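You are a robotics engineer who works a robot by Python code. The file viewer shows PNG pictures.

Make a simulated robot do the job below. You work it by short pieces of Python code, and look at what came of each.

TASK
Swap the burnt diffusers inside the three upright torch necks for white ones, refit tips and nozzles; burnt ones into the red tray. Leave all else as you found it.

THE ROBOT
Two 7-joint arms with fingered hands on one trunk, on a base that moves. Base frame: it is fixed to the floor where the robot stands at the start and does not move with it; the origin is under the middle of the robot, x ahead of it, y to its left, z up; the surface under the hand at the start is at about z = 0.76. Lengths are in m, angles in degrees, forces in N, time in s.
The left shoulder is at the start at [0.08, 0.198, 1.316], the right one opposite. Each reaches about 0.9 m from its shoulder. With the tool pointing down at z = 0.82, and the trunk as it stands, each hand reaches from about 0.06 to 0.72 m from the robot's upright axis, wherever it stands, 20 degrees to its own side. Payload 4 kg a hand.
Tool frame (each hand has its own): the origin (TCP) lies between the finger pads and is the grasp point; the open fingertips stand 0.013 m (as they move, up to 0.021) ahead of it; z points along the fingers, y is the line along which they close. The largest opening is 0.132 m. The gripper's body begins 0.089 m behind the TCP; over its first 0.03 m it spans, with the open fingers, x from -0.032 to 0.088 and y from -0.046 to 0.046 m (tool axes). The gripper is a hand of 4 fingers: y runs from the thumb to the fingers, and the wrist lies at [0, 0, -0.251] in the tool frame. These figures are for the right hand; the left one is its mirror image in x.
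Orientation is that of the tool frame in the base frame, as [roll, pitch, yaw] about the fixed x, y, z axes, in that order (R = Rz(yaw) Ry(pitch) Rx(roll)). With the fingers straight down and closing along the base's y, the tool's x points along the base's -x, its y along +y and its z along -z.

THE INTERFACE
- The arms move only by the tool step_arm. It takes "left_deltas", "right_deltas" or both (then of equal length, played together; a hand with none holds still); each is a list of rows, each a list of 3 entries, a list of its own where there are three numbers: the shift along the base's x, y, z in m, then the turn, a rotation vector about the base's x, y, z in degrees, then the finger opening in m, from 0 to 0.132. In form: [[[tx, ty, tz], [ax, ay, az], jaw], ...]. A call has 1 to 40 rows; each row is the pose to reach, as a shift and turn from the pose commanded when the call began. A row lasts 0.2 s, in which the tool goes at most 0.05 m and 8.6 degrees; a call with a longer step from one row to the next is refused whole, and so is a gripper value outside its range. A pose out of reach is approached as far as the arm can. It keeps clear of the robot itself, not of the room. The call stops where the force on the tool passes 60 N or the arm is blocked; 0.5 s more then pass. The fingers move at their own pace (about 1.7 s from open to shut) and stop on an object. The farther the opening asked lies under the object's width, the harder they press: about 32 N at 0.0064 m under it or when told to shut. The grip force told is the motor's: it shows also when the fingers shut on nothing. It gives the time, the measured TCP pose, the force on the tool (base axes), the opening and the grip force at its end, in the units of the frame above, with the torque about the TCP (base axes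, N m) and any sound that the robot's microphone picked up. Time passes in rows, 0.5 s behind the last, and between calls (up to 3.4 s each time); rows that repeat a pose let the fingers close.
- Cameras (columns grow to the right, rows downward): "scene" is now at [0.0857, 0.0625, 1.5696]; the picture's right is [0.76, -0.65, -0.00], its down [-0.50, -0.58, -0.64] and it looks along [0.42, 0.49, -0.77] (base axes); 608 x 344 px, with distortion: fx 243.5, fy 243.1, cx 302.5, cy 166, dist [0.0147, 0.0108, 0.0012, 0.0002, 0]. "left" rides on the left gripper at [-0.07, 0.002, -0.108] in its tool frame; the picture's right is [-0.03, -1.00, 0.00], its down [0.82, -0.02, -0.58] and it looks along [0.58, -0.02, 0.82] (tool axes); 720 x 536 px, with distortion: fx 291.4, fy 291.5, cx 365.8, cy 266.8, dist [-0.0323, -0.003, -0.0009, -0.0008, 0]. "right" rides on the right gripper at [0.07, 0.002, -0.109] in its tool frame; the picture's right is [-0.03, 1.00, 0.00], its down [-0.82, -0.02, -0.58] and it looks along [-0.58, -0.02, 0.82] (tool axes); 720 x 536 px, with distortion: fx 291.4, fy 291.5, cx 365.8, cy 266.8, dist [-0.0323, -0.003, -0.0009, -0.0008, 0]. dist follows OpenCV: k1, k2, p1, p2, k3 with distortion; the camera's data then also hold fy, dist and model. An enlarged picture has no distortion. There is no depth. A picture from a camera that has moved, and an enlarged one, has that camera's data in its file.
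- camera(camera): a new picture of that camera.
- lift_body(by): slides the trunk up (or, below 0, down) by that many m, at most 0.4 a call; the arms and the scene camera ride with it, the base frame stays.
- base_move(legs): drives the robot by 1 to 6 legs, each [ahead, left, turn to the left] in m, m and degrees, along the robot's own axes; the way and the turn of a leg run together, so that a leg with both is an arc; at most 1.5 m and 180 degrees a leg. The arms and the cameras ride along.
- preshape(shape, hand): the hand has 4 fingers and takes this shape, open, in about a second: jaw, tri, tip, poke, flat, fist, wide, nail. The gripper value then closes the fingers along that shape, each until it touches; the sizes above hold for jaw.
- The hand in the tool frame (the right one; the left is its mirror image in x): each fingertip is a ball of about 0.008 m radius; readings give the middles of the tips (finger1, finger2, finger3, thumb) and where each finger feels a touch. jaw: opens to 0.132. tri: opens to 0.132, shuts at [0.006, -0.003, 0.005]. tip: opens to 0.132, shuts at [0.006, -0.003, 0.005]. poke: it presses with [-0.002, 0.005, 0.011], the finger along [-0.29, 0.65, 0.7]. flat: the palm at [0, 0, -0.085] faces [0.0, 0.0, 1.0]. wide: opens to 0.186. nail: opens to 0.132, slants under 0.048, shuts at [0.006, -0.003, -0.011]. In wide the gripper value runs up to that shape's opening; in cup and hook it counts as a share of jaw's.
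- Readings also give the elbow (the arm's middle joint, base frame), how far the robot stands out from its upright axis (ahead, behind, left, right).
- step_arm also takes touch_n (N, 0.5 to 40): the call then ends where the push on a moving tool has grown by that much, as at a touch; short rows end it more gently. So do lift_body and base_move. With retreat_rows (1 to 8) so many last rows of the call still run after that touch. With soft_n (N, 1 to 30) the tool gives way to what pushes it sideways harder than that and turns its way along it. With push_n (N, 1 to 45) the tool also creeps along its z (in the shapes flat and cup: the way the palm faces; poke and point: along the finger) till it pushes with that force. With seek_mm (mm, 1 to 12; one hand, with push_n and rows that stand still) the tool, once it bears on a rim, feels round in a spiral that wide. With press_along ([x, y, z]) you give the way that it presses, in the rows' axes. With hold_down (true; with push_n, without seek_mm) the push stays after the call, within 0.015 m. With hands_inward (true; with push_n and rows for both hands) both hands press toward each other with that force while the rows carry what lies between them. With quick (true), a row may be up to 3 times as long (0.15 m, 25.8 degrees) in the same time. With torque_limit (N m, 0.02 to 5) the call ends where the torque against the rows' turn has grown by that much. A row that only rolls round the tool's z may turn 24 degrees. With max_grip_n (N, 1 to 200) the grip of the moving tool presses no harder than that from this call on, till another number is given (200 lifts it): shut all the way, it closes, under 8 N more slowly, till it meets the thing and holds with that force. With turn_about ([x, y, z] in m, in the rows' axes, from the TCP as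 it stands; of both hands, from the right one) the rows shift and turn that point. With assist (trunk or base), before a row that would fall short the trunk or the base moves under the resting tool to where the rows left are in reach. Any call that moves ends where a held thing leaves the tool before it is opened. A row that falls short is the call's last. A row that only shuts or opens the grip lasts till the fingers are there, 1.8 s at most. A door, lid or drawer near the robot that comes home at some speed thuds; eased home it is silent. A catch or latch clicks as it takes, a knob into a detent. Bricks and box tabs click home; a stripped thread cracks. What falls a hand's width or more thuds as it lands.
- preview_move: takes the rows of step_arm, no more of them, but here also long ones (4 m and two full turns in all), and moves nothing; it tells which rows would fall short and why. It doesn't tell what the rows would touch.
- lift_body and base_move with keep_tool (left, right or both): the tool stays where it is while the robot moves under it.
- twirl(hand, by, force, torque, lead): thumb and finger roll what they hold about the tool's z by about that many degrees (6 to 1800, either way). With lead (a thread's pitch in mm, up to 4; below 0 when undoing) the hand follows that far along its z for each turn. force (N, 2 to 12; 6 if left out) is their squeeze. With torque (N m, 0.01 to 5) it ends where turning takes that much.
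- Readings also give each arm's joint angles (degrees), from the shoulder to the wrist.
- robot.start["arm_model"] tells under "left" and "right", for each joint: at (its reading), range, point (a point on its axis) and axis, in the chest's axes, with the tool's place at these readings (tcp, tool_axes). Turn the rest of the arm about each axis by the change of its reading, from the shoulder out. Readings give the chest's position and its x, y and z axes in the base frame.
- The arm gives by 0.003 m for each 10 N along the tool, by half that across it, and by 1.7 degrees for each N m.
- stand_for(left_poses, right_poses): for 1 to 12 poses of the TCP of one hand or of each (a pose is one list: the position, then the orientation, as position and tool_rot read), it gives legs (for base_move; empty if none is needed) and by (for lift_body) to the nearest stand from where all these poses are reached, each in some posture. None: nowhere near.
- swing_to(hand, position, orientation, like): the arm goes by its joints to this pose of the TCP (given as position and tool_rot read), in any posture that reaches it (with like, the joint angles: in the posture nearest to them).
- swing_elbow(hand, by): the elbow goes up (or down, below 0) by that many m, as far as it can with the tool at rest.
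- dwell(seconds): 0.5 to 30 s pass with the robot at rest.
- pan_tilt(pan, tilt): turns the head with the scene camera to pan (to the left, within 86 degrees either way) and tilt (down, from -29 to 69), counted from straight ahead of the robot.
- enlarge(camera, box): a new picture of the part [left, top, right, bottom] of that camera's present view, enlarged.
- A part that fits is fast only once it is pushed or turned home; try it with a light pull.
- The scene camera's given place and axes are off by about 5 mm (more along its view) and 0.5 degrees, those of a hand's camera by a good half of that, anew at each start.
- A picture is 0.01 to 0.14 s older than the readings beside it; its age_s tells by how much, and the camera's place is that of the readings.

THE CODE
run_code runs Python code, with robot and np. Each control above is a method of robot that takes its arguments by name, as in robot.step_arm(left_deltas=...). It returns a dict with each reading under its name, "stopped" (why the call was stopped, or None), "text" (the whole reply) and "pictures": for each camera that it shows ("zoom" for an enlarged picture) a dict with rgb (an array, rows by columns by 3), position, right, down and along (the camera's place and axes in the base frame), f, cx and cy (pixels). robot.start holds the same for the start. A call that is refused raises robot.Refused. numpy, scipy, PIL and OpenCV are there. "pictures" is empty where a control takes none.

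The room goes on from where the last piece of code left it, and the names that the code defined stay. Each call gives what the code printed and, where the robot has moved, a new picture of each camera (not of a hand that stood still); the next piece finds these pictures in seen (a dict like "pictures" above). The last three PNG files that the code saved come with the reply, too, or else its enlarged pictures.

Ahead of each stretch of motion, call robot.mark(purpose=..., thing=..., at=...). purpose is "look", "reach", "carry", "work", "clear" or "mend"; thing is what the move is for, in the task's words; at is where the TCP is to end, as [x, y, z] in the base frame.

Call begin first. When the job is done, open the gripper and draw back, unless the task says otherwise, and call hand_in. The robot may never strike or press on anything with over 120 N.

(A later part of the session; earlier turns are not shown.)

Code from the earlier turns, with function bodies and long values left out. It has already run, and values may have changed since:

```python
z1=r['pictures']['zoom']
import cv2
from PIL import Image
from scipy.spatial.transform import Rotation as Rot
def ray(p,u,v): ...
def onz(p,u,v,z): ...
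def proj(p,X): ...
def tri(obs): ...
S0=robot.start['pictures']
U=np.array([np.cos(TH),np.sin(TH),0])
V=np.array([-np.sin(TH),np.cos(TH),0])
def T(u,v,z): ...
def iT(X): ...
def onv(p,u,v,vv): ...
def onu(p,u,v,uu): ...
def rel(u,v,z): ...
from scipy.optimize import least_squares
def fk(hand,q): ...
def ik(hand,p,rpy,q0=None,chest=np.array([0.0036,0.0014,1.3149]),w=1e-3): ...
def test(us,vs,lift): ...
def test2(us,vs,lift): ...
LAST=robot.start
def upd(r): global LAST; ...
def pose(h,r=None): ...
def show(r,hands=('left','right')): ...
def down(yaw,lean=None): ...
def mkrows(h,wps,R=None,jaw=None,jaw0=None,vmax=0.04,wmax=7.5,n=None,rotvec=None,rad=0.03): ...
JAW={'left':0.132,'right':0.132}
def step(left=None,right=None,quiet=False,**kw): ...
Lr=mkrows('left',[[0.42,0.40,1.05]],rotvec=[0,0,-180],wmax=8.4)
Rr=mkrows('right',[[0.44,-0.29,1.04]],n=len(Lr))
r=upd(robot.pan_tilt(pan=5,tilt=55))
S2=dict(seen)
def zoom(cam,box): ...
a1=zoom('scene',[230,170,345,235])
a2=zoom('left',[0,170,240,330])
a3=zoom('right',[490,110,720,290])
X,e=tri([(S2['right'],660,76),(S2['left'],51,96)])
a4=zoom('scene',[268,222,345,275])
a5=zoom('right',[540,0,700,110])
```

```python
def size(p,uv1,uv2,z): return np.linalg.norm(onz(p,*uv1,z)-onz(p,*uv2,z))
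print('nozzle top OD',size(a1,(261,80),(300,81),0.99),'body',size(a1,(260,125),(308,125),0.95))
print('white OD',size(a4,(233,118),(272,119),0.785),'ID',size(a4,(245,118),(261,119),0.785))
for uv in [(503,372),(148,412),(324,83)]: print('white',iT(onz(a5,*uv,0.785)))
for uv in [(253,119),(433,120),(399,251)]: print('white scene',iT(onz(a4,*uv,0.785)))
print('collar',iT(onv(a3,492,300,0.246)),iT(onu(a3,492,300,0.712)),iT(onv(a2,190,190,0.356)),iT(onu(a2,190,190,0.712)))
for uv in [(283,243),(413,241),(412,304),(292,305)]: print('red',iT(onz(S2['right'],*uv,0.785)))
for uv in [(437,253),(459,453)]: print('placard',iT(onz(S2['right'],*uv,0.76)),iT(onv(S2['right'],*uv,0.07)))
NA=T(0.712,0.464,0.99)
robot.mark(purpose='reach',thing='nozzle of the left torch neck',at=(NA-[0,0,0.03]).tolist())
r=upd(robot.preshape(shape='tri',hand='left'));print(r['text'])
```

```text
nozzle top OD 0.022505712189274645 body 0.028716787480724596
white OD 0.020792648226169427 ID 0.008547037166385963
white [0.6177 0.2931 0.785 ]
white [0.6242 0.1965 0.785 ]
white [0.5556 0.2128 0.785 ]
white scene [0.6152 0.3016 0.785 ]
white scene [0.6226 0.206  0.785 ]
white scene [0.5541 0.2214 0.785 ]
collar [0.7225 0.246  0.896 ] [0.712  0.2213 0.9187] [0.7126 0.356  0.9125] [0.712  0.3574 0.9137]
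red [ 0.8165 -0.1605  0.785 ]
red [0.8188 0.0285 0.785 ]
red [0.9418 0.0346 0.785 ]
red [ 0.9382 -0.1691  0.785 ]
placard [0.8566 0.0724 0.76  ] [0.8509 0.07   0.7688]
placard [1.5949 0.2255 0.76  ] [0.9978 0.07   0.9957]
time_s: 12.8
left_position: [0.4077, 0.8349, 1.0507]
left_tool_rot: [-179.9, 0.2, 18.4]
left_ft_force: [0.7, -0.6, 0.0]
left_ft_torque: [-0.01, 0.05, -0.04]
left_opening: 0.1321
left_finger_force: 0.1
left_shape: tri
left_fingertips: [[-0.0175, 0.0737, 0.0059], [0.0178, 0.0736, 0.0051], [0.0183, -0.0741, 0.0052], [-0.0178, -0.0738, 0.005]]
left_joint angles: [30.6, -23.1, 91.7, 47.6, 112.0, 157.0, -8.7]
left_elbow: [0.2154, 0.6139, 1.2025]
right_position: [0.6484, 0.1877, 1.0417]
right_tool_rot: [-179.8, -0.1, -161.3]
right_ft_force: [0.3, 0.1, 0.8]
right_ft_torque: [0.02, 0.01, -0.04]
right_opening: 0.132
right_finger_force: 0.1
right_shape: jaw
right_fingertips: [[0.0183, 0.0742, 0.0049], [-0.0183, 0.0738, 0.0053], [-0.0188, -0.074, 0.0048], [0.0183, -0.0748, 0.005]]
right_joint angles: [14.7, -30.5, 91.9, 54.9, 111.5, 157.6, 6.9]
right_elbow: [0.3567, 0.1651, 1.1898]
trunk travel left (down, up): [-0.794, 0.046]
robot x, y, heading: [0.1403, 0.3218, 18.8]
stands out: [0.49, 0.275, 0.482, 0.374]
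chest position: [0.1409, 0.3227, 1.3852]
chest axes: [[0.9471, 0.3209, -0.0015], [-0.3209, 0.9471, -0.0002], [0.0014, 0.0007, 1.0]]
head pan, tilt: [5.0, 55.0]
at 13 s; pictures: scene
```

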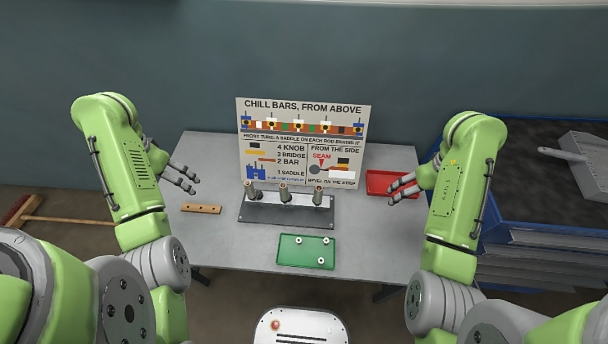

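```python
print('placard top right',iT(tri([(S0['scene'],414,87),(S2['scene'],372,107)])[0]),'top left',iT(tri([(S0['scene'],303,56),(S2['scene'],236,97)])[0]))
YL=19.0
RL=down(YL)
rows=mkrows('left',[T(0.716,0.464,1.03)],R=RL,jaw=0.06,jaw0=0.132,vmax=0.035)
print(robot.preview_move(left_deltas=rows)['text'])
r=step(rows+[rows[-1]]);print(r['left_fingertips'],r['left_joint angles'])
```

```text
placard top right [1.0026 0.0825 1.0633] top left [1.0186 0.5629 1.0577]
every row is in reach
left fingertips at the last pose, as now bent (base frame): [[0.534, 0.595, 1.026], [0.568, 0.607, 1.026], [0.519, 0.747, 1.026], [0.485, 0.735, 1.026]]
t 15.1 stopped None
  left [0.5267 0.6712 1.0305] [179.9, 0.1, 19.0] F [0.4, -0.4, 0.2] M [0.01, 0.0, -0.01] open 0.0472 grip 0.1
[[-0.0174, 0.0272, 0.0037], [0.0179, 0.0268, 0.0047], [0.018, -0.0263, 0.0042], [-0.0188, -0.032, 0.0039]] [1.3, -20.4, 82.7, 53.3, 113.9, 155.2, 22.9]
at 15 s; pictures: scene, left
```

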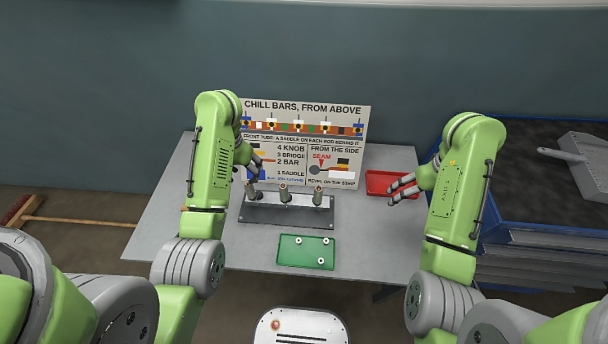

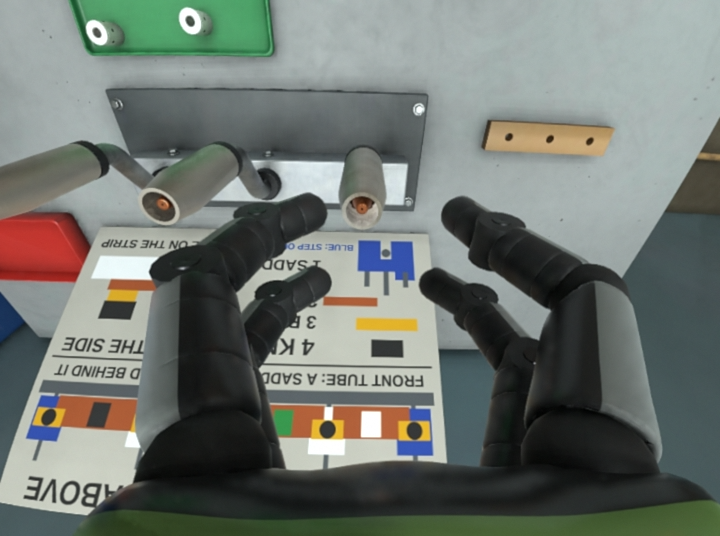

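```python
S3=dict(seen);R3=LAST
b1=zoom('left',[300,130,440,240])
b2=zoom('left',[250,180,520,330])
b3=zoom('left',[0,120,280,260])
def tipsW(h,r=None):
    r=r or LAST;p,R=pose(h,r);return p+R.apply(np.array(r[h+'_fingertips']))
print(proj(b2,tipsW('left')))
```

```text
[[140.3327 165.8391]
 [162.6993 338.6784]
 [449.5997 346.4999]
 [516.9373 165.841 ]]
at 15 s; pictures: 032_zoom.png, 033_zoom.png, 034_zoom.png
```

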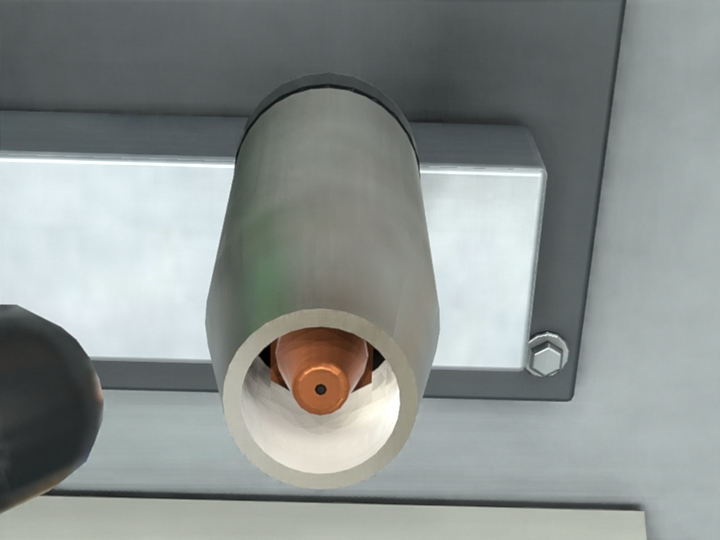

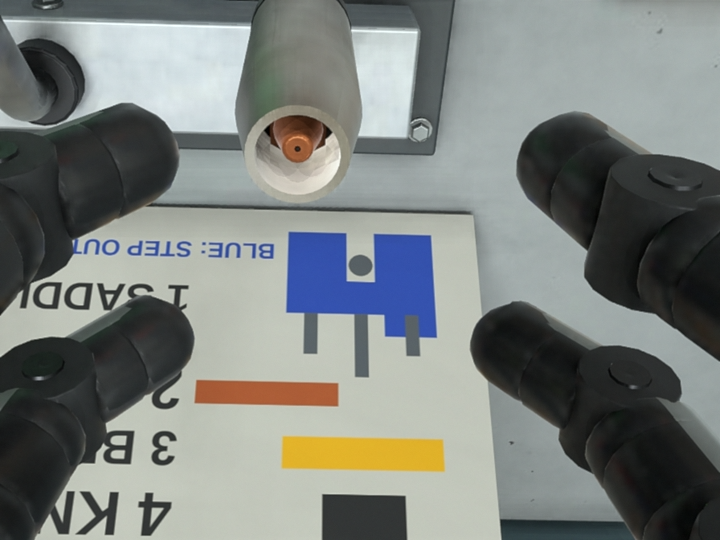

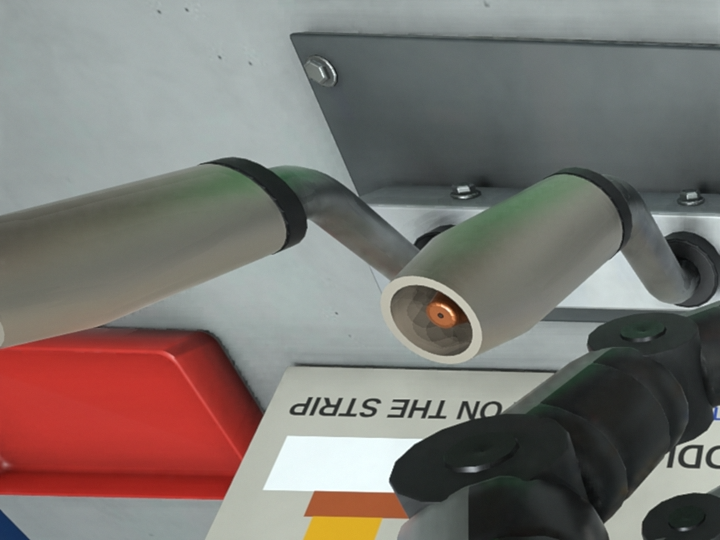

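```python
r=robot.camera(camera='left');print(r['text']);print(r.keys())
print({a:b for a,b in r['pictures']['left'].items() if a!='rgb'})
```

```text
taken
dict_keys(['stopped', 'text', 'taken', 'pictures'])
{'position': array([0.4607, 0.6463, 1.1377]), 'right': array([-0.3492,  0.9371, -0.0022]), 'down': array([0.7643, 0.2861, 0.5779]), 'along': array([ 0.5421,  0.2001, -0.8161]), 'f': 291.4, 'cx': 365.8, 'cy': 266.8, 'fy': 291.5, 'dist': array([-0.0323, -0.003 , -0.0009, -0.0008,  0.    ]), 'model': 'radial', 'age_s': 0.096}
at 15 s; pictures: none, as the robot has not moved
```

```python
r=upd(robot.dwell(seconds=0.5));show(r);print(r['left_fingertips'])
print(proj(b2,tipsW('left')))
X,e=tri([(b1,320,397),(a2,315,334)]);print('A top',X,iT(X),e)
Xt,e=tri([(b1,320,389),(a2,324,328)]);print('A tip',Xt,iT(Xt),e)
print('B top',iT(onz(b3,431,319,X[2])),'tip',iT(onz(b3,440,315,Xt[2])))
print('OD top',size(b1,(222,398),(419,398),X[2]))
```

```text
t 15.8 stopped None
  left [0.5267 0.6714 1.0305] [179.9, 0.1, 19.0] F [-1.1, 0.3, 0.1] M [0.03, 0.02, 0.0] open 0.0587 grip 0.1
  right [0.6469 0.1866 1.0424] [-179.9, -0.1, -161.3] F [0.4, -0.5, -1.1] M [0.0, 0.04, 0.0] open 0.132 grip 0.1
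[[-0.0179, 0.0368, 0.0051], [0.0183, 0.0368, 0.0044], [0.0182, -0.0368, 0.005], [-0.0188, -0.0386, 0.0052]]
[[ 81.9323 158.0801]
 [109.391  340.6057]
 [505.9074 346.057 ]
 [557.5971 163.6414]]
A top [0.5237 0.6674 0.9933] [0.7124 0.4605 0.9933] [0.000837639393146694, 0.0008376393931467787]
A tip [0.524  0.6675 0.9903] [0.7127 0.4605 0.9903] [0.0007621069345578989, 0.0007621069345578194]
B top [0.7113 0.3508 0.9933] tip [0.7116 0.351  0.9903]
OD top 0.021681320121605466
at 16 s; pictures: scene, left
```

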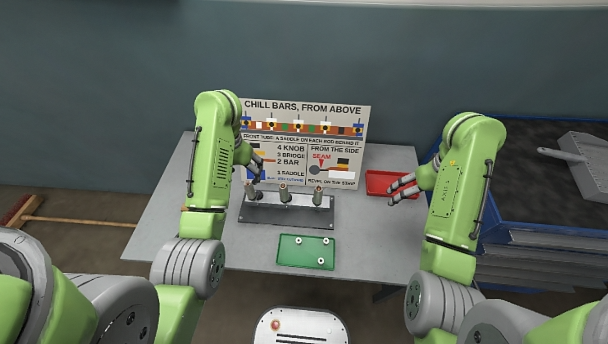

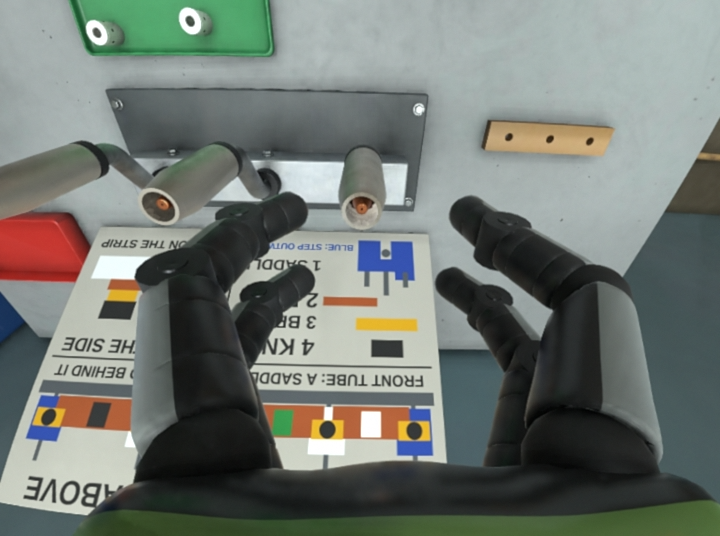

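```python
from scipy.ndimage import map_coordinates, gaussian_filter
from PIL import ImageDraw
def save(p,name,pts=(),circ=(),lines=()):
    im=Image.fromarray(np.asarray(p['rgb']).astype(np.uint8)).convert('RGB');d=ImageDraw.Draw(im)
    for u,v in pts: d.ellipse([u-1.5,v-1.5,u+1.5,v+1.5],outline=(255,0,0))
    for L in lines: d.line([tuple(x) for x in L],fill=(0,255,255),width=1)
    im.save(name)
def sphere_outline(p,C,r,n=72):
    o=np.array(p['position']);d=C-o;D=np.linalg.norm(d);d=d/D
    e1=p['right']-d*(p['right']@d);e1/=np.linalg.norm(e1);e2=np.cross(d,e1)
    a=np.linspace(0,2*np.pi,n+1);t=np.tan(np.arcsin(r/D))
    return proj(p,o+D*(d+t*(np.outer(np.cos(a),e1)+np.outer(np.sin(a),e2))))
def circle3(p,C,r,n=72,ax=None):
    a=np.linspace(0,2*np.pi,n+1)
    return proj(p,np.array(C)+r*(np.outer(np.cos(a),U)+np.outer(np.sin(a),V)))
b2=zoom('left',[250,180,520,330]);R3=LAST
W=tipsW('left')
save(b2,'cal.png',lines=[sphere_outline(b2,c,0.008) for c in W])
```

```text
at 16 s; pictures: cal.png
```

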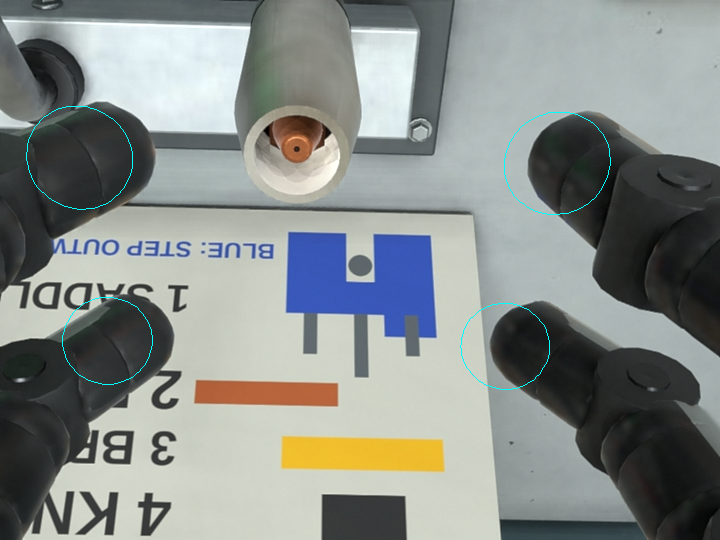

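```python
def gray(p,s=1.0): return gaussian_filter(np.asarray(p['rgb']).astype(float).mean(2),s)
def radial_edges(p,c,angs,r0,r1,sign=1,s=1.0,img=None):
    g=gray(p,s) if img is None else img;out=[]
    rs=np.arange(r0,r1,0.25)
    for a in np.radians(angs):
        xs=c[0]+rs*np.cos(a);ys=c[1]+rs*np.sin(a)
        pr=map_coordinates(g,[ys,xs],order=1,mode='nearest');d=sign*np.gradient(pr)
        i=int(np.argmax(d[1:-1]))+1
        lo,hi=max(i-4,0),min(i+5,len(d));w=np.clip(d[lo:hi]-0.5*d[i],0,None)
        rr=(rs[lo:hi]@w)/w.sum() if w.sum()>0 else rs[i]
        out.append((c[0]+rr*np.cos(a),c[1]+rr*np.sin(a)))
    return np.array(out)
CAL={'left':np.zeros(6),'right':np.zeros(6),'scene':np.zeros(6)}
def corr(p,c):
    """camera with mounting correction c = shift (cam axes), rotvec (cam axes)"""
    B=np.stack([p['right'],p['down'],p['along']],1);Uu,_,Vt=np.linalg.svd(B);B=Uu@Vt
    B2=B@Rot.from_rotvec(c[3:]).as_matrix();q=dict(p)
    q['position']=np.array(p['position'])+B@c[:3];q['right'],q['down'],q['along']=B2.T
    return q
def rays(p,uv):
    uv=np.atleast_2d(np.array(uv,float));f=p['f'];fy=p.get('fy',f)
    if p.get('dist') is not None:
        K=np.array([[f,0,p['cx']],[0,fy,p['cy']],[0,0,1.]])
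        xy=cv2.undistortPoints(uv[:,None,:].copy(),K,np.array(p['dist'],float))[:,0]
    else: xy=(uv-[p['cx'],p['cy']])/[f,fy]
    d=np.array(p['along'])+np.outer(xy[:,0],p['right'])+np.outer(xy[:,1],p['down'])
    return np.array(p['position']),d/np.linalg.norm(d,axis=1)[:,None]
TIPOBS={'left':[],'right':[]}
cs=[(106,153),(131,338),(533,342),(578,160)];an=[np.arange(-60,50,6),np.arange(-70,45,6),np.arange(135,250,6),np.arange(130,250,6)]
allp=[]
for c,a,w in zip(cs,an,W):
    E=radial_edges(b2,c,a,36,58);TIPOBS['left'].append((b2,w,E));allp+=list(E)
def fit_tips(h,free_rot=False):
    def f(x):
        c=np.r_[x[:3],x[4:7]];res=[]
        for p,w,E in TIPOBS[h]:
            o,d=rays(corr(p,c),E);res+=list(np.linalg.norm(np.cross(d,w-o),axis=1)-x[3])
        return np.r_[np.array(res)*1000/0.3/3,x[:3]/0.003,x[4:7]/np.radians(0.3 if free_rot else 1e-3),(x[3]-0.008)/0.0005]
    s=least_squares(f,np.r_[0,0,0,0.008,0,0,0],loss='soft_l1',x_scale=1e-3)
    print(h,s.x*1000,'rms mm',np.std(s.fun[:-7])*0.9);return np.r_[s.x[:3],s.x[4:7]],s.x[3]
c,rt=fit_tips('left');CAL['left']=c
save(b2,'cal.png',pts=allp,lines=[sphere_outline(corr(b2,c),w,rt) for w in W])
X,e=tri([(corr(b1,c),320,397),(corr(a2,c),315,334)]);print('A top',X,iT(X),e)
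b4=zoom('right',[140,170,600,330])
Wr=tipsW('right');save(b4,'cal2.png',lines=[sphere_outline(b4,w,0.008) for w in Wr]);print(proj(b4,Wr))
```

```text
left [-4.1526  0.31    0.1107  7.6418  0.     -0.0001  0.0001] rms mm 0.5217981923106141
A top [0.5254 0.6636 0.9933] [0.7128 0.4564 0.9933] [0.0008157312935714881, 0.0008157312935716656]
[[627.9405 199.4441]
 [587.5285 307.3838]
 [125.9875 318.2016]
 [ 80.5068 211.3478]]
at 16 s; pictures: cal.png, cal2.png
```

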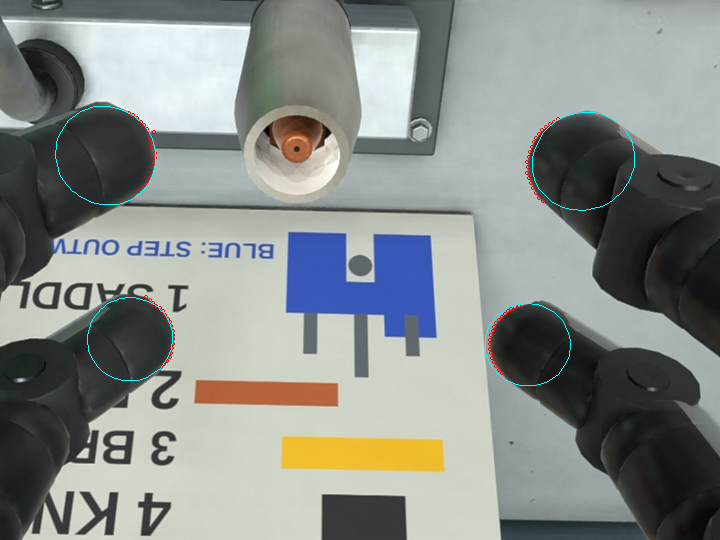

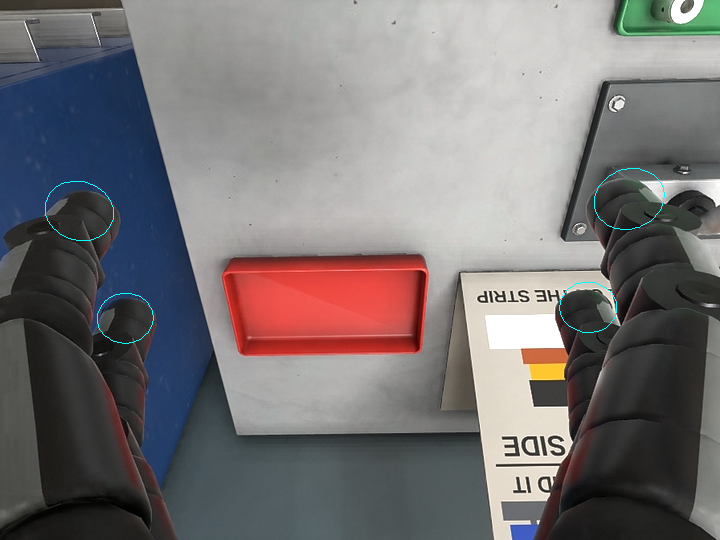

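```python
NECK={'A':T(0.7128,0.4564,0)}
tgt=NECK['A']+[0,0,0.962]
robot.mark(purpose='reach',thing='nozzle of the left torch neck',at=tgt.tolist())
rows=mkrows('left',[NECK['A']+[0,0,1.01],tgt],R=RL,jaw=0.035,jaw0=0.06,vmax=0.02,rad=0.02)
r=step(rows);print(r['left_fingertips'])
r=step([[[0,0,0],[0,0,0],0.0]]*4,max_grip_n=22);print(r['text'])
```

```text
t 17.2 stopped None
  left [0.5248 0.6618 0.9621] [179.9, 0.1, 19.1] F [-0.2, 0.7, 0.0] M [0.01, 0.03, 0.02] open 0.0347 grip 0.0
[[-0.0178, 0.024, 0.0049], [0.0182, 0.0239, 0.0058], [0.0177, -0.024, 0.0051], [-0.0183, -0.0249, 0.0054]]
t 19.7 stopped None
  left [0.5256 0.6629 0.9611] [179.8, 0.0, 19.1] F [2.0, -1.3, -0.1] M [-0.02, -0.05, 0.06] open 0.0036 grip 21.6
time_s: 19.7
left_position: [0.5256, 0.6629, 0.9611]
left_tool_rot: [179.8, 0.0, 19.1]
left_ft_force: [2.0, -1.3, -0.1]
left_mean force: [0.67, -0.54, -0.09]
left_ft_torque: [-0.02, -0.05, 0.06]
left_opening: 0.0036
left_finger_force: 21.6
left_shape: tri
left_fingertips: [[-0.0177, 0.0049, 0.0034], [0.0183, 0.0057, 0.0043], [0.018, -0.0079, 0.0044], [-0.0184, -0.0052, 0.002]]
left_touch: [-, [0.0136, 0.0026, 0.0061], [0.0145, -0.0061, 0.0063], -]
left_joint angles: [0.2, -20.9, 71.2, 58.5, 126.8, 139.3, 36.9]
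left_elbow: [0.2409, 0.5645, 1.1474]
right_position: [0.6473, 0.1864, 1.0422]
right_tool_rot: [-179.9, -0.1, -161.3]
right_ft_force: [0.6, 1.1, -0.4]
right_mean force: [-0.04, 0.1, 0.11]
right_ft_torque: [0.01, -0.01, 0.01]
right_opening: 0.132
right_finger_force: 0.0
right_shape: jaw
right_fingertips: [[0.0183, 0.0742, 0.0049], [-0.0183, 0.0738, 0.0053], [-0.0188, -0.074, 0.0048], [0.0183, -0.0748, 0.005]]
right_joint angles: [14.7, -30.5, 91.6, 55.2, 111.7, 157.4, 7.0]
right_elbow: [0.3581, 0.1686, 1.188]
left joints allow a turn about the tool's z of: [220.0, -150.0]
trunk travel left (down, up): [-0.794, 0.046]
robot x, y, heading: [0.1403, 0.3218, 18.8]
stands out: [0.536, 0.275, 0.275, 0.375]
chest position: [0.1414, 0.3225, 1.3844]
chest axes: [[0.9471, 0.3208, -0.0023], [-0.3208, 0.9471, 0.0005], [0.0024, 0.0003, 1.0]]
head pan, tilt: [5.0, 55.0]
at 20 s; pictures: scene, left
```

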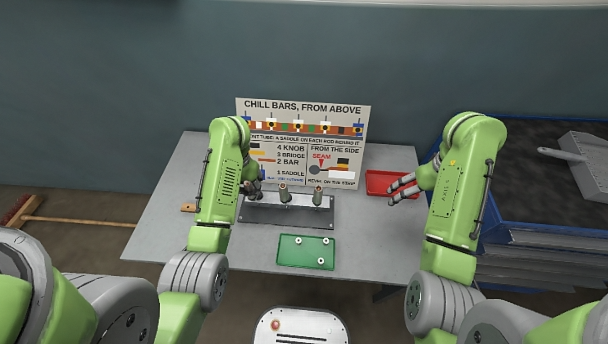

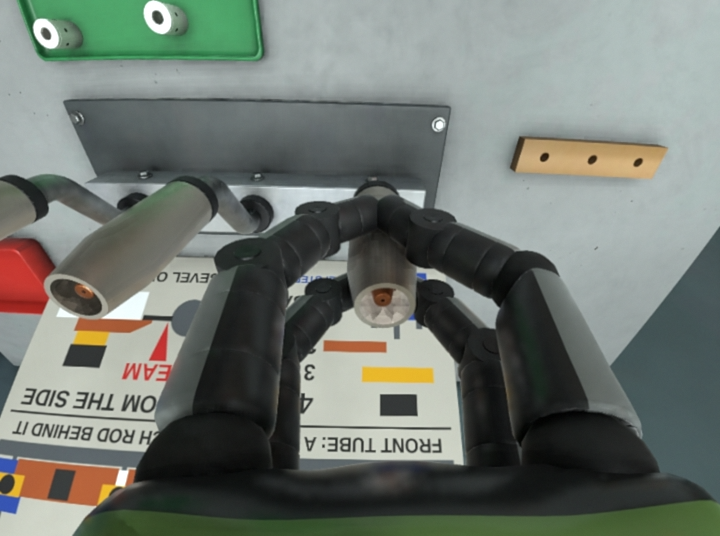

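```python
S4=dict(seen);R4=LAST
c1=zoom('left',[290,160,480,340])
cc=corr(c1,CAL['left'])
W=tipsW('left')
save(c1,'cal.png',lines=[sphere_outline(cc,w,0.008) for w in W]+[circle3(cc,NECK['A']+[0,0,z],r) for z,r in ((0.9933,0.0108),(0.972,0.0135),(0.913,0.0135))])
bb=corr(b1,CAL['left'])
save(b1,'cal2.png',lines=[circle3(bb,NECK['A']+[0,0,z],r) for z,r in ((0.9933,0.0108),(0.972,0.0135),(0.913,0.0135))])
bb=corr(b3,CAL['left']);XB=onz(bb,431,319,0.9933);print(iT(XB))
save(b3,'cal3.png',lines=[circle3(bb,[XB[0],XB[1],z],r) for z,r in ((0.9933,0.0108),(0.972,0.0135),(0.913,0.0135))])
```

```text
[0.7117 0.3466 0.9933]
at 20 s; pictures: cal.png, cal2.png, cal3.png
```

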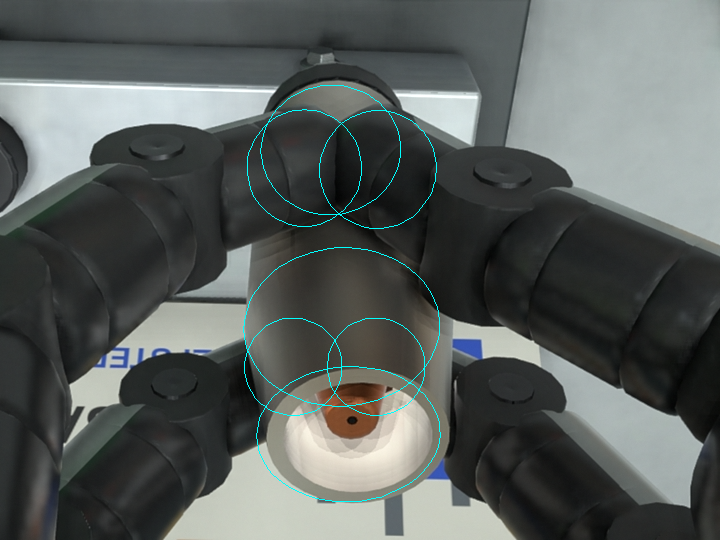

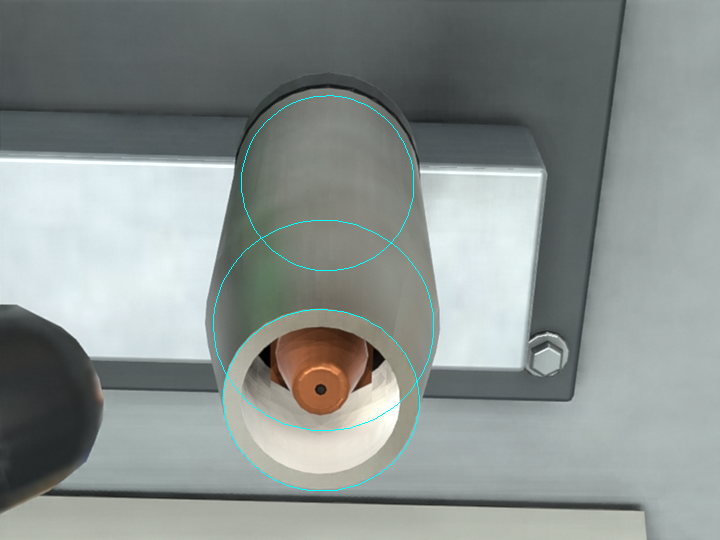

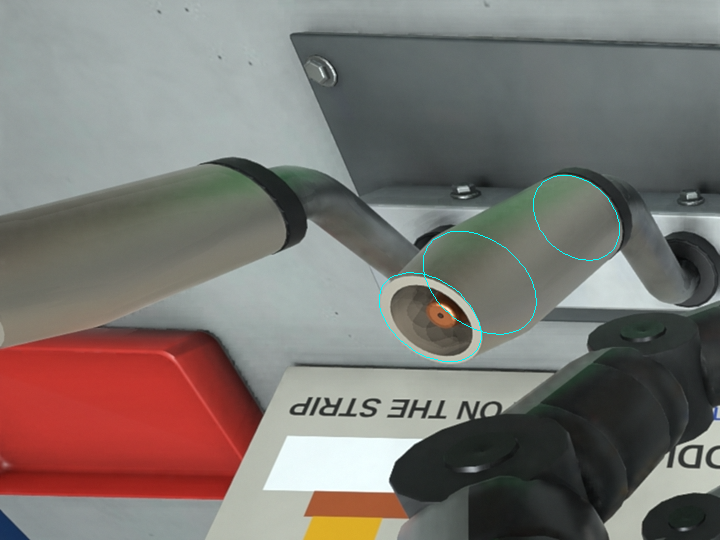

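```python
NECK['A']=T(0.7131,0.4573,0)
PL=np.array([-0.018,0,0.005])   # pinch point, left tool frame
PR=np.array([0.018,0,0.005])
def tcp_for(h,X,R): return np.array(X)-R.apply(PL if h=='left' else PR)
tgt=tcp_for('left',NECK['A']+[0,0,0.960],RL)
robot.mark(purpose='mend',thing='nozzle of the left torch neck',at=tgt.tolist())
r=upd(robot.preshape(shape='tip',hand='left'));show(r,['left']);print(r['left_fingertips'])
JAW['left']=0.132
rows=mkrows('left',[tgt],R=RL,jaw=0.06,jaw0=0.132,n=6)
r=step(rows);print(r['left_fingertips'])
```

```text
t 20.6 stopped None
  left [0.5241 0.6626 0.961 ] [179.9, 0.1, 19.1] F [0.5, -0.6, 0.2] M [0.02, 0.0, -0.01] open 0.1229 grip 0.1
[[-0.018, 0.0682, 0.0084], [0.0175, 0.0685, 0.0068], [0.018, -0.0669, 0.0074], [-0.0181, -0.0703, 0.0068]]
t 22.4 stopped None
  left [0.5437 0.6707 0.9652] [179.9, 0.1, 19.1] F [0.5, -0.4, -0.3] M [-0.01, 0.01, 0.01] open 0.0634 grip 0.0
[[-0.0183, 0.0378, 0.0055], [0.018, 0.0384, 0.0053], [0.0183, -0.0394, 0.0064], [-0.0179, -0.0393, 0.0046]]
at 22 s; pictures: scene, left
```

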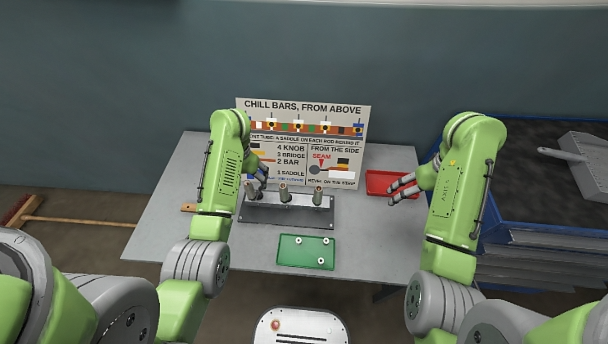

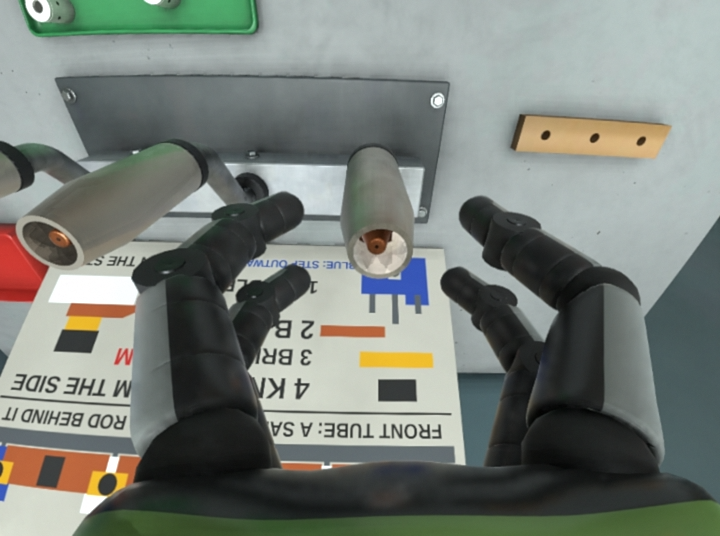

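```python
S5=dict(seen);R5=LAST
def zoom_at(cam,X,w=120,ref=None):
    ref=ref or robot.camera(camera=cam)['pictures'][cam]
    u,v=proj(corr(ref,CAL[cam]),X)[0];H,Wd=ref['rgb'].shape[:2];h=w*H/Wd
    l=np.clip(u-w/2,0,Wd-w);t=np.clip(v-h/2,0,H-h)
    return zoom(cam,[l,t,l+w,t+h])
def fit_circle(cam,p,C0,r,sign=1,angs=None,span=10,fixz=True,freer=False,img=None,iters=2):
    """fit a level circle of radius r to the image edge; sign=+1: brighter outside"""
    q=corr(p,CAL[cam]);C=np.array(C0,float);g=gray(p,1.0) if img is None else img
    angs=np.radians(np.arange(0,360,6) if angs is None else angs)
    for it in range(iters):
        D=np.outer(np.cos(angs),U)+np.outer(np.sin(angs),V)
        P=proj(q,C+r*D);c=proj(q,C)[0];N=P-c;N/=np.linalg.norm(N,axis=1)[:,None]
        ts=np.arange(-span,span,0.25);E=[]
        for pp,nn in zip(P,N):
            pr=map_coordinates(g,[pp[1]+ts*nn[1],pp[0]+ts*nn[0]],order=1,mode='nearest')
            d=np.gradient(pr);d=np.abs(d) if sign==0 else sign*d
            i=int(np.argmax(d));lo,hi=max(i-5,0),min(i+6,len(d));w=np.clip(d[lo:hi]-0.5*d[i],0,None)
            t=(ts[lo:hi]@w)/w.sum() if w.sum()>0 else ts[i];E.append(pp+t*nn)
        E=np.array(E);o,dd=rays(q,E)
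        def f(x):
            z=C[2] if fixz else x[2];rr=x[3] if freer else r
            H=o+dd*((z-o[2])/dd[:,2])[:,None]
            return np.r_[(np.linalg.norm(H[:,:2]-x[:2],axis=1)-rr)*1e3,(x[2]-C[2])*1e-2,(x[3]-r)*1e-2]
        s=least_squares(f,np.r_[C,r],loss='cauchy',f_scale=0.15,x_scale=1e-3)
        C=np.r_[s.x[:2],C[2] if fixz else s.x[2]];r=s.x[3] if freer else r;span=max(4,span/2)
    return C,r,E,np.median(np.abs(s.fun))
def pinchW(h,r=None):
    r=r or LAST;p,R=pose(h,r);t=np.array(r[h+'_fingertips'])
    m=(t[0]+t[3])/2;return p+R.apply(m)
d1=zoom_at('left',NECK['A']+[0,0,0.99],w=160)
C,rr,E,res=fit_circle('left',d1,NECK['A']+[0,0,0.9933],0.011,sign=0,span=12,freer=True)
print(iT(C),rr,res,'pinch',iT(pinchW('left')))
save(d1,'cal.png',pts=E,lines=[circle3(corr(d1,CAL['left']),C,rr)])
```

```text
[0.7123 0.4575 0.9933] 0.010787737666217025 0.03152732523559101 pinch [0.7143 0.4579 0.9602]
at 22 s; pictures: cal.png
```

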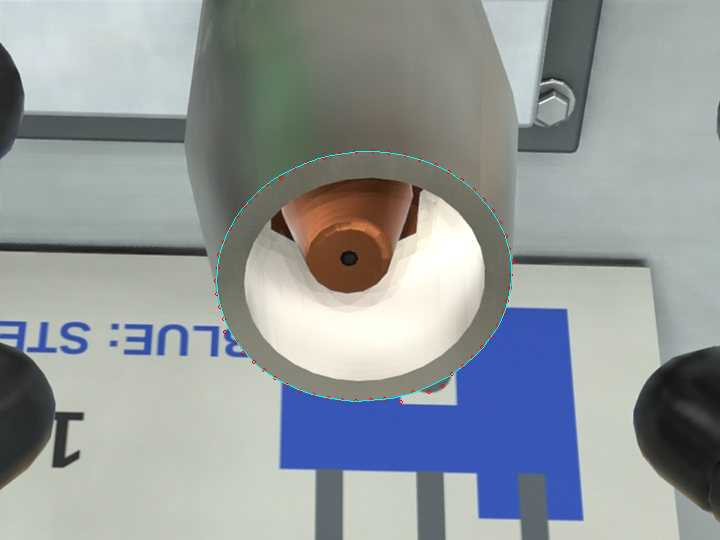

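```python
robot.mark(purpose='reach',thing='nozzle of the left torch neck',at=(pose('left')[0]-0.0015*U).tolist())
d=(-0.0015*U-0.0003*V).tolist()
r=step([[d,[0,0,0],0.04],[d,[0,0,0],0.0],[d,[0,0,0],0.0],[d,[0,0,0],0.0]],max_grip_n=28)
def tips(r,h): print('  tips',r[h+'_fingertips'],'touch',r.get(h+'_touch'),'meanF',r.get(h+'_mean force'),'pinch',iT(pinchW(h,r)))
tips(r,'left')
```

```text
t 24.5 stopped None
  left [0.542  0.6699 0.9669] [179.9, 0.1, 19.1] F [-0.6, -1.0, -0.6] M [0.01, -0.01, 0.02] open 0.0155 grip 7.1
  tips [[-0.0183, 0.0208, 0.0053], [0.0178, 0.0073, 0.0044], [0.0178, -0.0049, 0.0051], [-0.0186, -0.0202, 0.0056]] touch [[-0.0179, 0.0147, 0.0048], None, None, [-0.018, -0.0131, 0.0054]] meanF [0.02, 0.04, 0.0] pinch [0.7121 0.4566 0.9615]
at 24 s; pictures: scene, left
```

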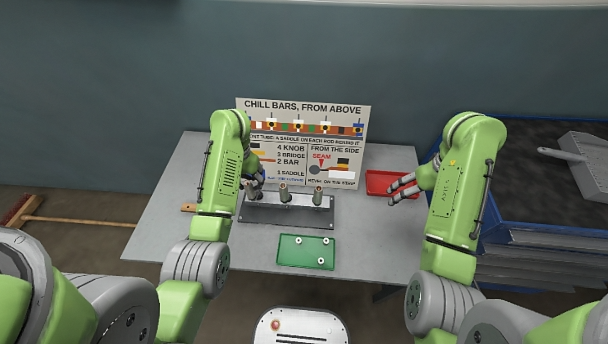

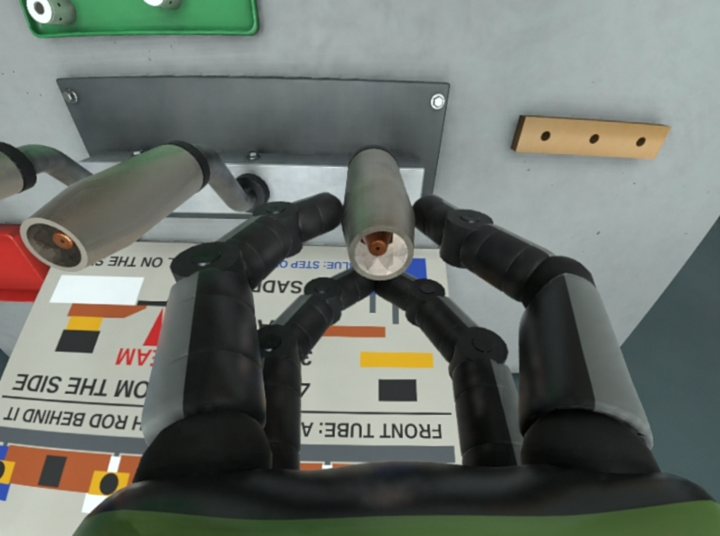

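```python
GA=pose('left')[0].copy();print(GA)
robot.mark(purpose='work',thing='nozzle of the left torch neck',at=(GA+[0,0,0.09]).tolist())
rows=[[[0,0,0.002*i],[0,0,0],0.0] for i in range(1,7)]
r=step(rows,touch_n=20);tips(r,'left');print(r['text'][:200], [k for k in r if 'sound' in k])
```

```text
[0.542  0.6699 0.9669]
t 26.8 stopped None
  left [0.5405 0.6701 0.9767] [-179.7, -0.1, 19.1] F [-0.9, -0.1, 0.3] M [0.0, 0.0, 0.0] open 0.0144 grip 12.8
  tips [[-0.0179, 0.0201, 0.006], [0.0181, 0.0057, 0.0053], [0.018, -0.0042, 0.0047], [-0.018, -0.0193, 0.0057]] touch [[-0.0174, 0.0152, 0.0053], None, None, [-0.0168, -0.0135, 0.0045]] meanF None pinch [0.7113 0.4572 0.9708]
time_s: 26.8
left_position: [0.5405, 0.6701, 0.9767]
left_tool_rot: [-179.7, -0.1, 19.1]
left_ft_force: [-0.9, -0.1, 0.3]
left_ft_torque: [0.0, 0.0, 0.0]
left_opening: 0.0144
left_finger_force: 12.8
l []
at 27 s; pictures: scene, left
```

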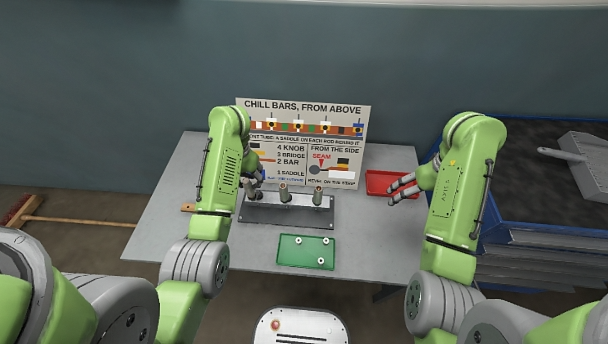

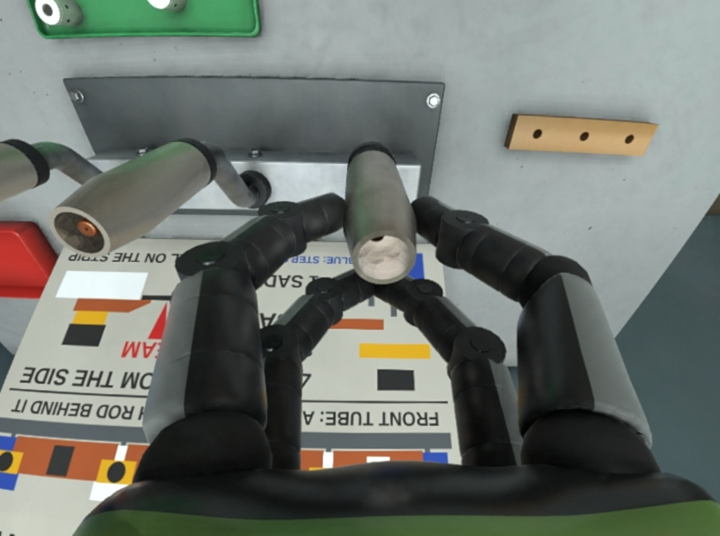

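```python
PARK=T(0.605,0.53,0)
p0=pose('left')[0]
up=np.r_[GA[:2]-0.0007*U[:2],1.058]
hov=tcp_for('left',PARK+[0,0,0.825],RL)
robot.mark(purpose='carry',thing='nozzle of the left torch neck',at=(hov-[0,0,0.015]).tolist())
rows=mkrows('left',[up+[0,0,0.012],np.r_[hov[:2]*0.6+up[:2]*0.4,1.045],np.r_[hov[:2],0.96],hov],R=RL,jaw=0.0,vmax=0.025,rad=0.02)
print(len(rows),robot.preview_move(left_deltas=rows)['text'])
for x in rows: print(np.round(iT(p0+x[0]),4))
```

```text
21 every row is in reach
left fingertips at the last pose, as now bent (base frame): [[0.408, 0.679, 0.827], [0.437, 0.704, 0.827], [0.434, 0.714, 0.827], [0.395, 0.716, 0.827]]
[0.7292 0.4576 0.9791]
[0.7293 0.4576 0.9862]
[0.7294 0.4575 0.998 ]
[0.7295 0.4573 1.0146]
[0.7296 0.4572 1.0358]
[0.7281 0.4582 1.0602]
[0.7095 0.4708 1.0621]
[0.69   0.4842 1.0545]
[0.671  0.4972 1.0453]
[0.657  0.5068 1.0275]
[0.6463 0.5141 1.0063]
[0.6356 0.5214 0.9851]
[0.6262 0.5278 0.9631]
[0.623  0.53   0.9387]
[0.623  0.53   0.9138]
[0.623  0.53   0.8891]
[0.623  0.53   0.8679]
[0.623  0.53   0.8513]
[0.623  0.53   0.8395]
[0.623  0.53   0.8324]
[0.623 0.53  0.83 ]
at 27 s; pictures: scene
```

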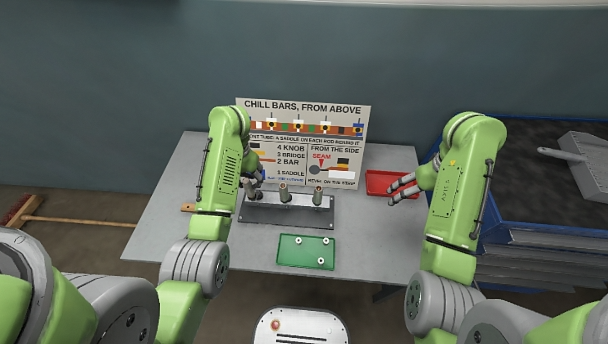

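```python
rows=mkrows('left',[np.r_[GA[:2]-0.0005*U[:2],1.060]],R=RL,jaw=0.0,vmax=0.018)
r=step(rows);tips(r,'left')
S6=dict(seen)
e1=zoom('scene',[225,160,295,215])
```

```text
t 28.7 stopped None
  left [0.5424 0.6707 1.059 ] [179.8, -0.4, 19.0] F [-0.2, -0.5, -0.7] M [-0.01, 0.0, 0.0] open 0.0145 grip 28.3
  tips [[-0.0181, 0.0202, 0.0048], [0.0186, 0.0052, 0.005], [0.018, -0.0042, 0.0047], [-0.0187, -0.0173, 0.0037]] touch [[-0.0171, 0.0151, 0.0036], None, None, [-0.0175, -0.0142, 0.0048]] meanF None pinch [0.7128 0.4561 1.0546]
at 29 s; pictures: scene, left, 056_zoom.png
```

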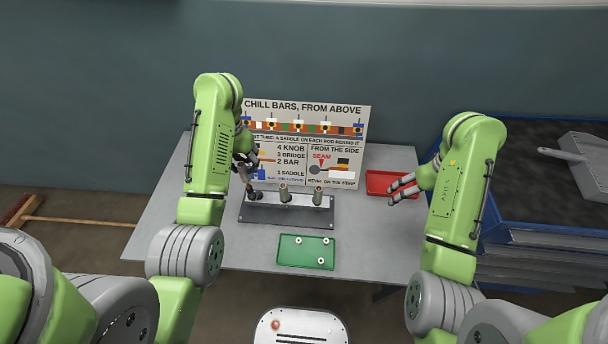

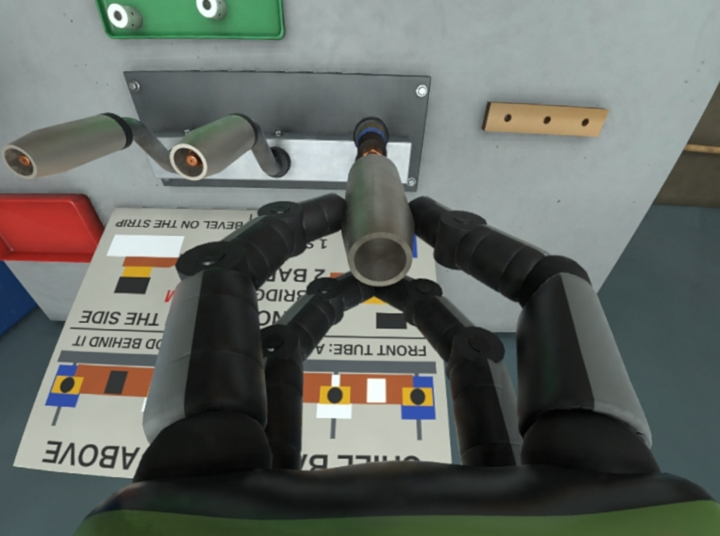

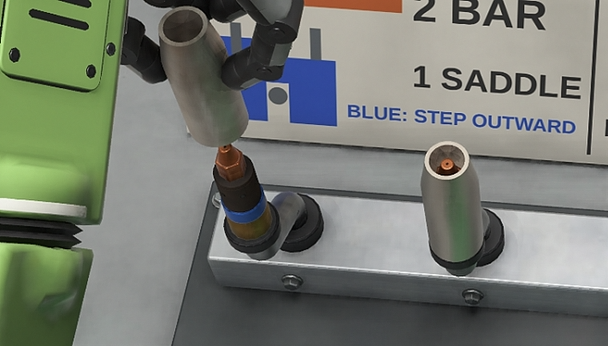

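```python
e2=zoom('left',[310,100,450,300])
robot.mark(purpose='carry',thing='nozzle of the left torch neck',at=(hov-[0,0,0.015]).tolist())
p0=pose('left')[0]
rows=mkrows('left',[np.r_[hov[:2]*0.55+p0[:2]*0.45,1.05],np.r_[hov[:2],0.96],hov-[0,0,0.004]],R=RL,jaw=0.0,vmax=0.032,rad=0.05)
r=step(rows);tips(r,'left')
rows=[[[0,0,-0.002*i],[0,0,0],0.0] for i in range(1,12)]
r=step(rows,touch_n=3);tips(r,'left')
```

```text
t 32.5 stopped None
  left [0.4159 0.7043 0.829 ] [180.0, 0.2, 18.8] F [-0.3, 0.7, -1.8] M [0.01, -0.02, -0.01] open 0.0144 grip 28.4
  tips [[-0.0176, 0.0198, 0.0037], [0.0186, 0.0052, 0.005], [0.018, -0.0042, 0.0047], [-0.0187, -0.0173, 0.0037]] touch [[-0.017, 0.0152, 0.0035], None, None, [-0.0165, -0.0128, 0.0045]] meanF None pinch [0.6044 0.5293 0.8254]
t 34.9 stopped stopped in row 10 (left hand): the force on the tool changed by as much as was asked; the commanded pose now lies on the row's line, as far along as the tool got
  left [0.417  0.7028 0.8141] [180.0, 0.3, 18.8] F [0.3, -0.3, 0.5] M [0.01, -0.02, 0.01] open 0.0146 grip 27.9
  tips [[-0.0176, 0.0198, 0.0037], [0.0186, 0.0052, 0.005], [0.018, -0.0042, 0.0047], [-0.0187, -0.0172, 0.0044]] touch [[-0.0165, 0.0154, 0.0037], None, None, [-0.0179, -0.0128, 0.0044]] meanF None pinch [0.6049 0.5275 0.8101]
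at 35 s; pictures: scene, left, 058_zoom.png
```

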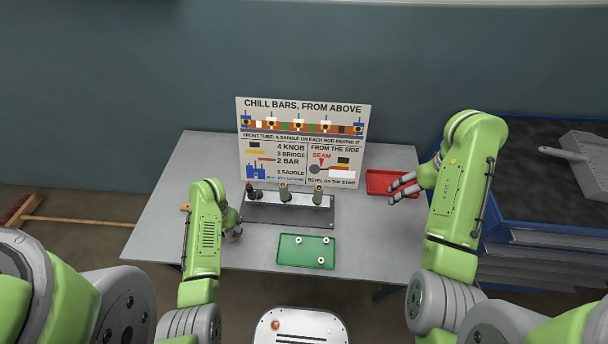

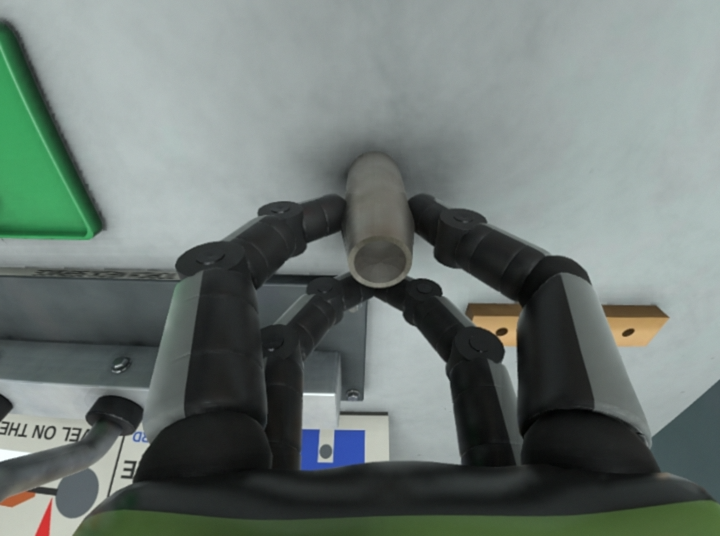

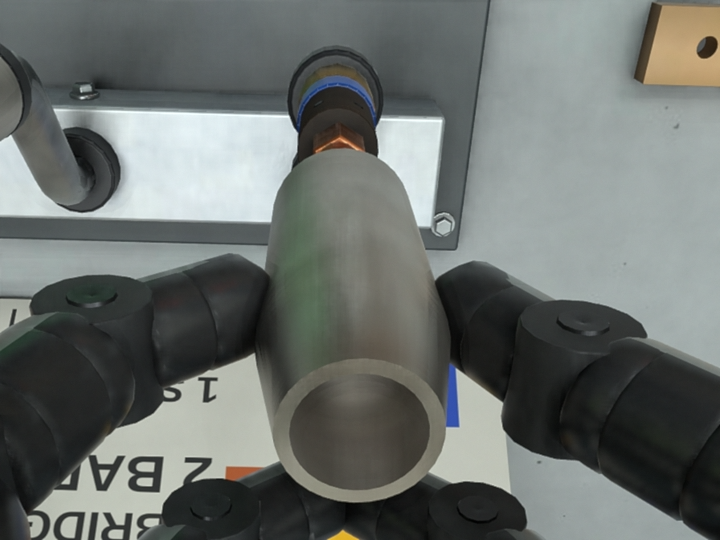

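```python
PK=dict(tcp=pose('left')[0].copy(),pinch=pinchW('left'))
robot.mark(purpose='clear',thing='nozzle of the left torch neck',at=(PK['tcp']+[0,0,0.06]).tolist())
r=step([[[0,0,0],[0,0,0],0.045]]*2);tips(r,'left')
f0=zoom_at('left',PK['pinch']+[0,0,0.02],w=180)
tgt=tcp_for('left',NECK['A']+[0,0,0.972],RL)
robot.mark(purpose='reach',thing='tip of the left torch neck',at=tgt.tolist())
p0=pose('left')[0]
h=T(0.70,0.505,1.025)
rows=mkrows('left',[p0+[0,0,0.09],T(0.66,0.525,1.0),h],R=RL,jaw=0.045,vmax=0.035,rad=0.05)
r=step(rows+rows[-1:]);tips(r,'left')
f1=zoom_at('left',NECK['A']+[0,0,0.955],w=150)
f2=zoom('scene',[232,175,280,205])
```

```text
t 36.7 stopped None
  left [0.4162 0.7043 0.8133] [180.0, 0.3, 18.8] F [0.7, -0.3, 0.1] M [-0.03, 0.0, 0.0] open 0.0471 grip 0.1
  tips [[-0.0184, 0.0316, 0.0043], [0.0183, 0.0314, 0.0045], [0.0186, -0.0316, 0.0047], [-0.0188, -0.0309, 0.005]] touch None meanF [-0.26, -0.09, 0.25] pinch [0.6042 0.5301 0.8087]
t 39.1 stopped None
  left [0.5    0.7054 1.0249] [-179.9, 0.1, 18.9] F [0.4, 0.1, -0.5] M [0.0, 0.01, 0.0] open 0.0471 grip 0.1
  tips [[-0.0184, 0.0316, 0.0043], [0.0183, 0.0314, 0.0045], [0.0186, -0.0316, 0.0047], [-0.0178, -0.031, 0.0049]] touch None meanF None pinch [0.6843 0.5039 1.0203]
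at 39 s; pictures: scene, left, 064_zoom.png, 067_zoom.png, 068_zoom.png
```

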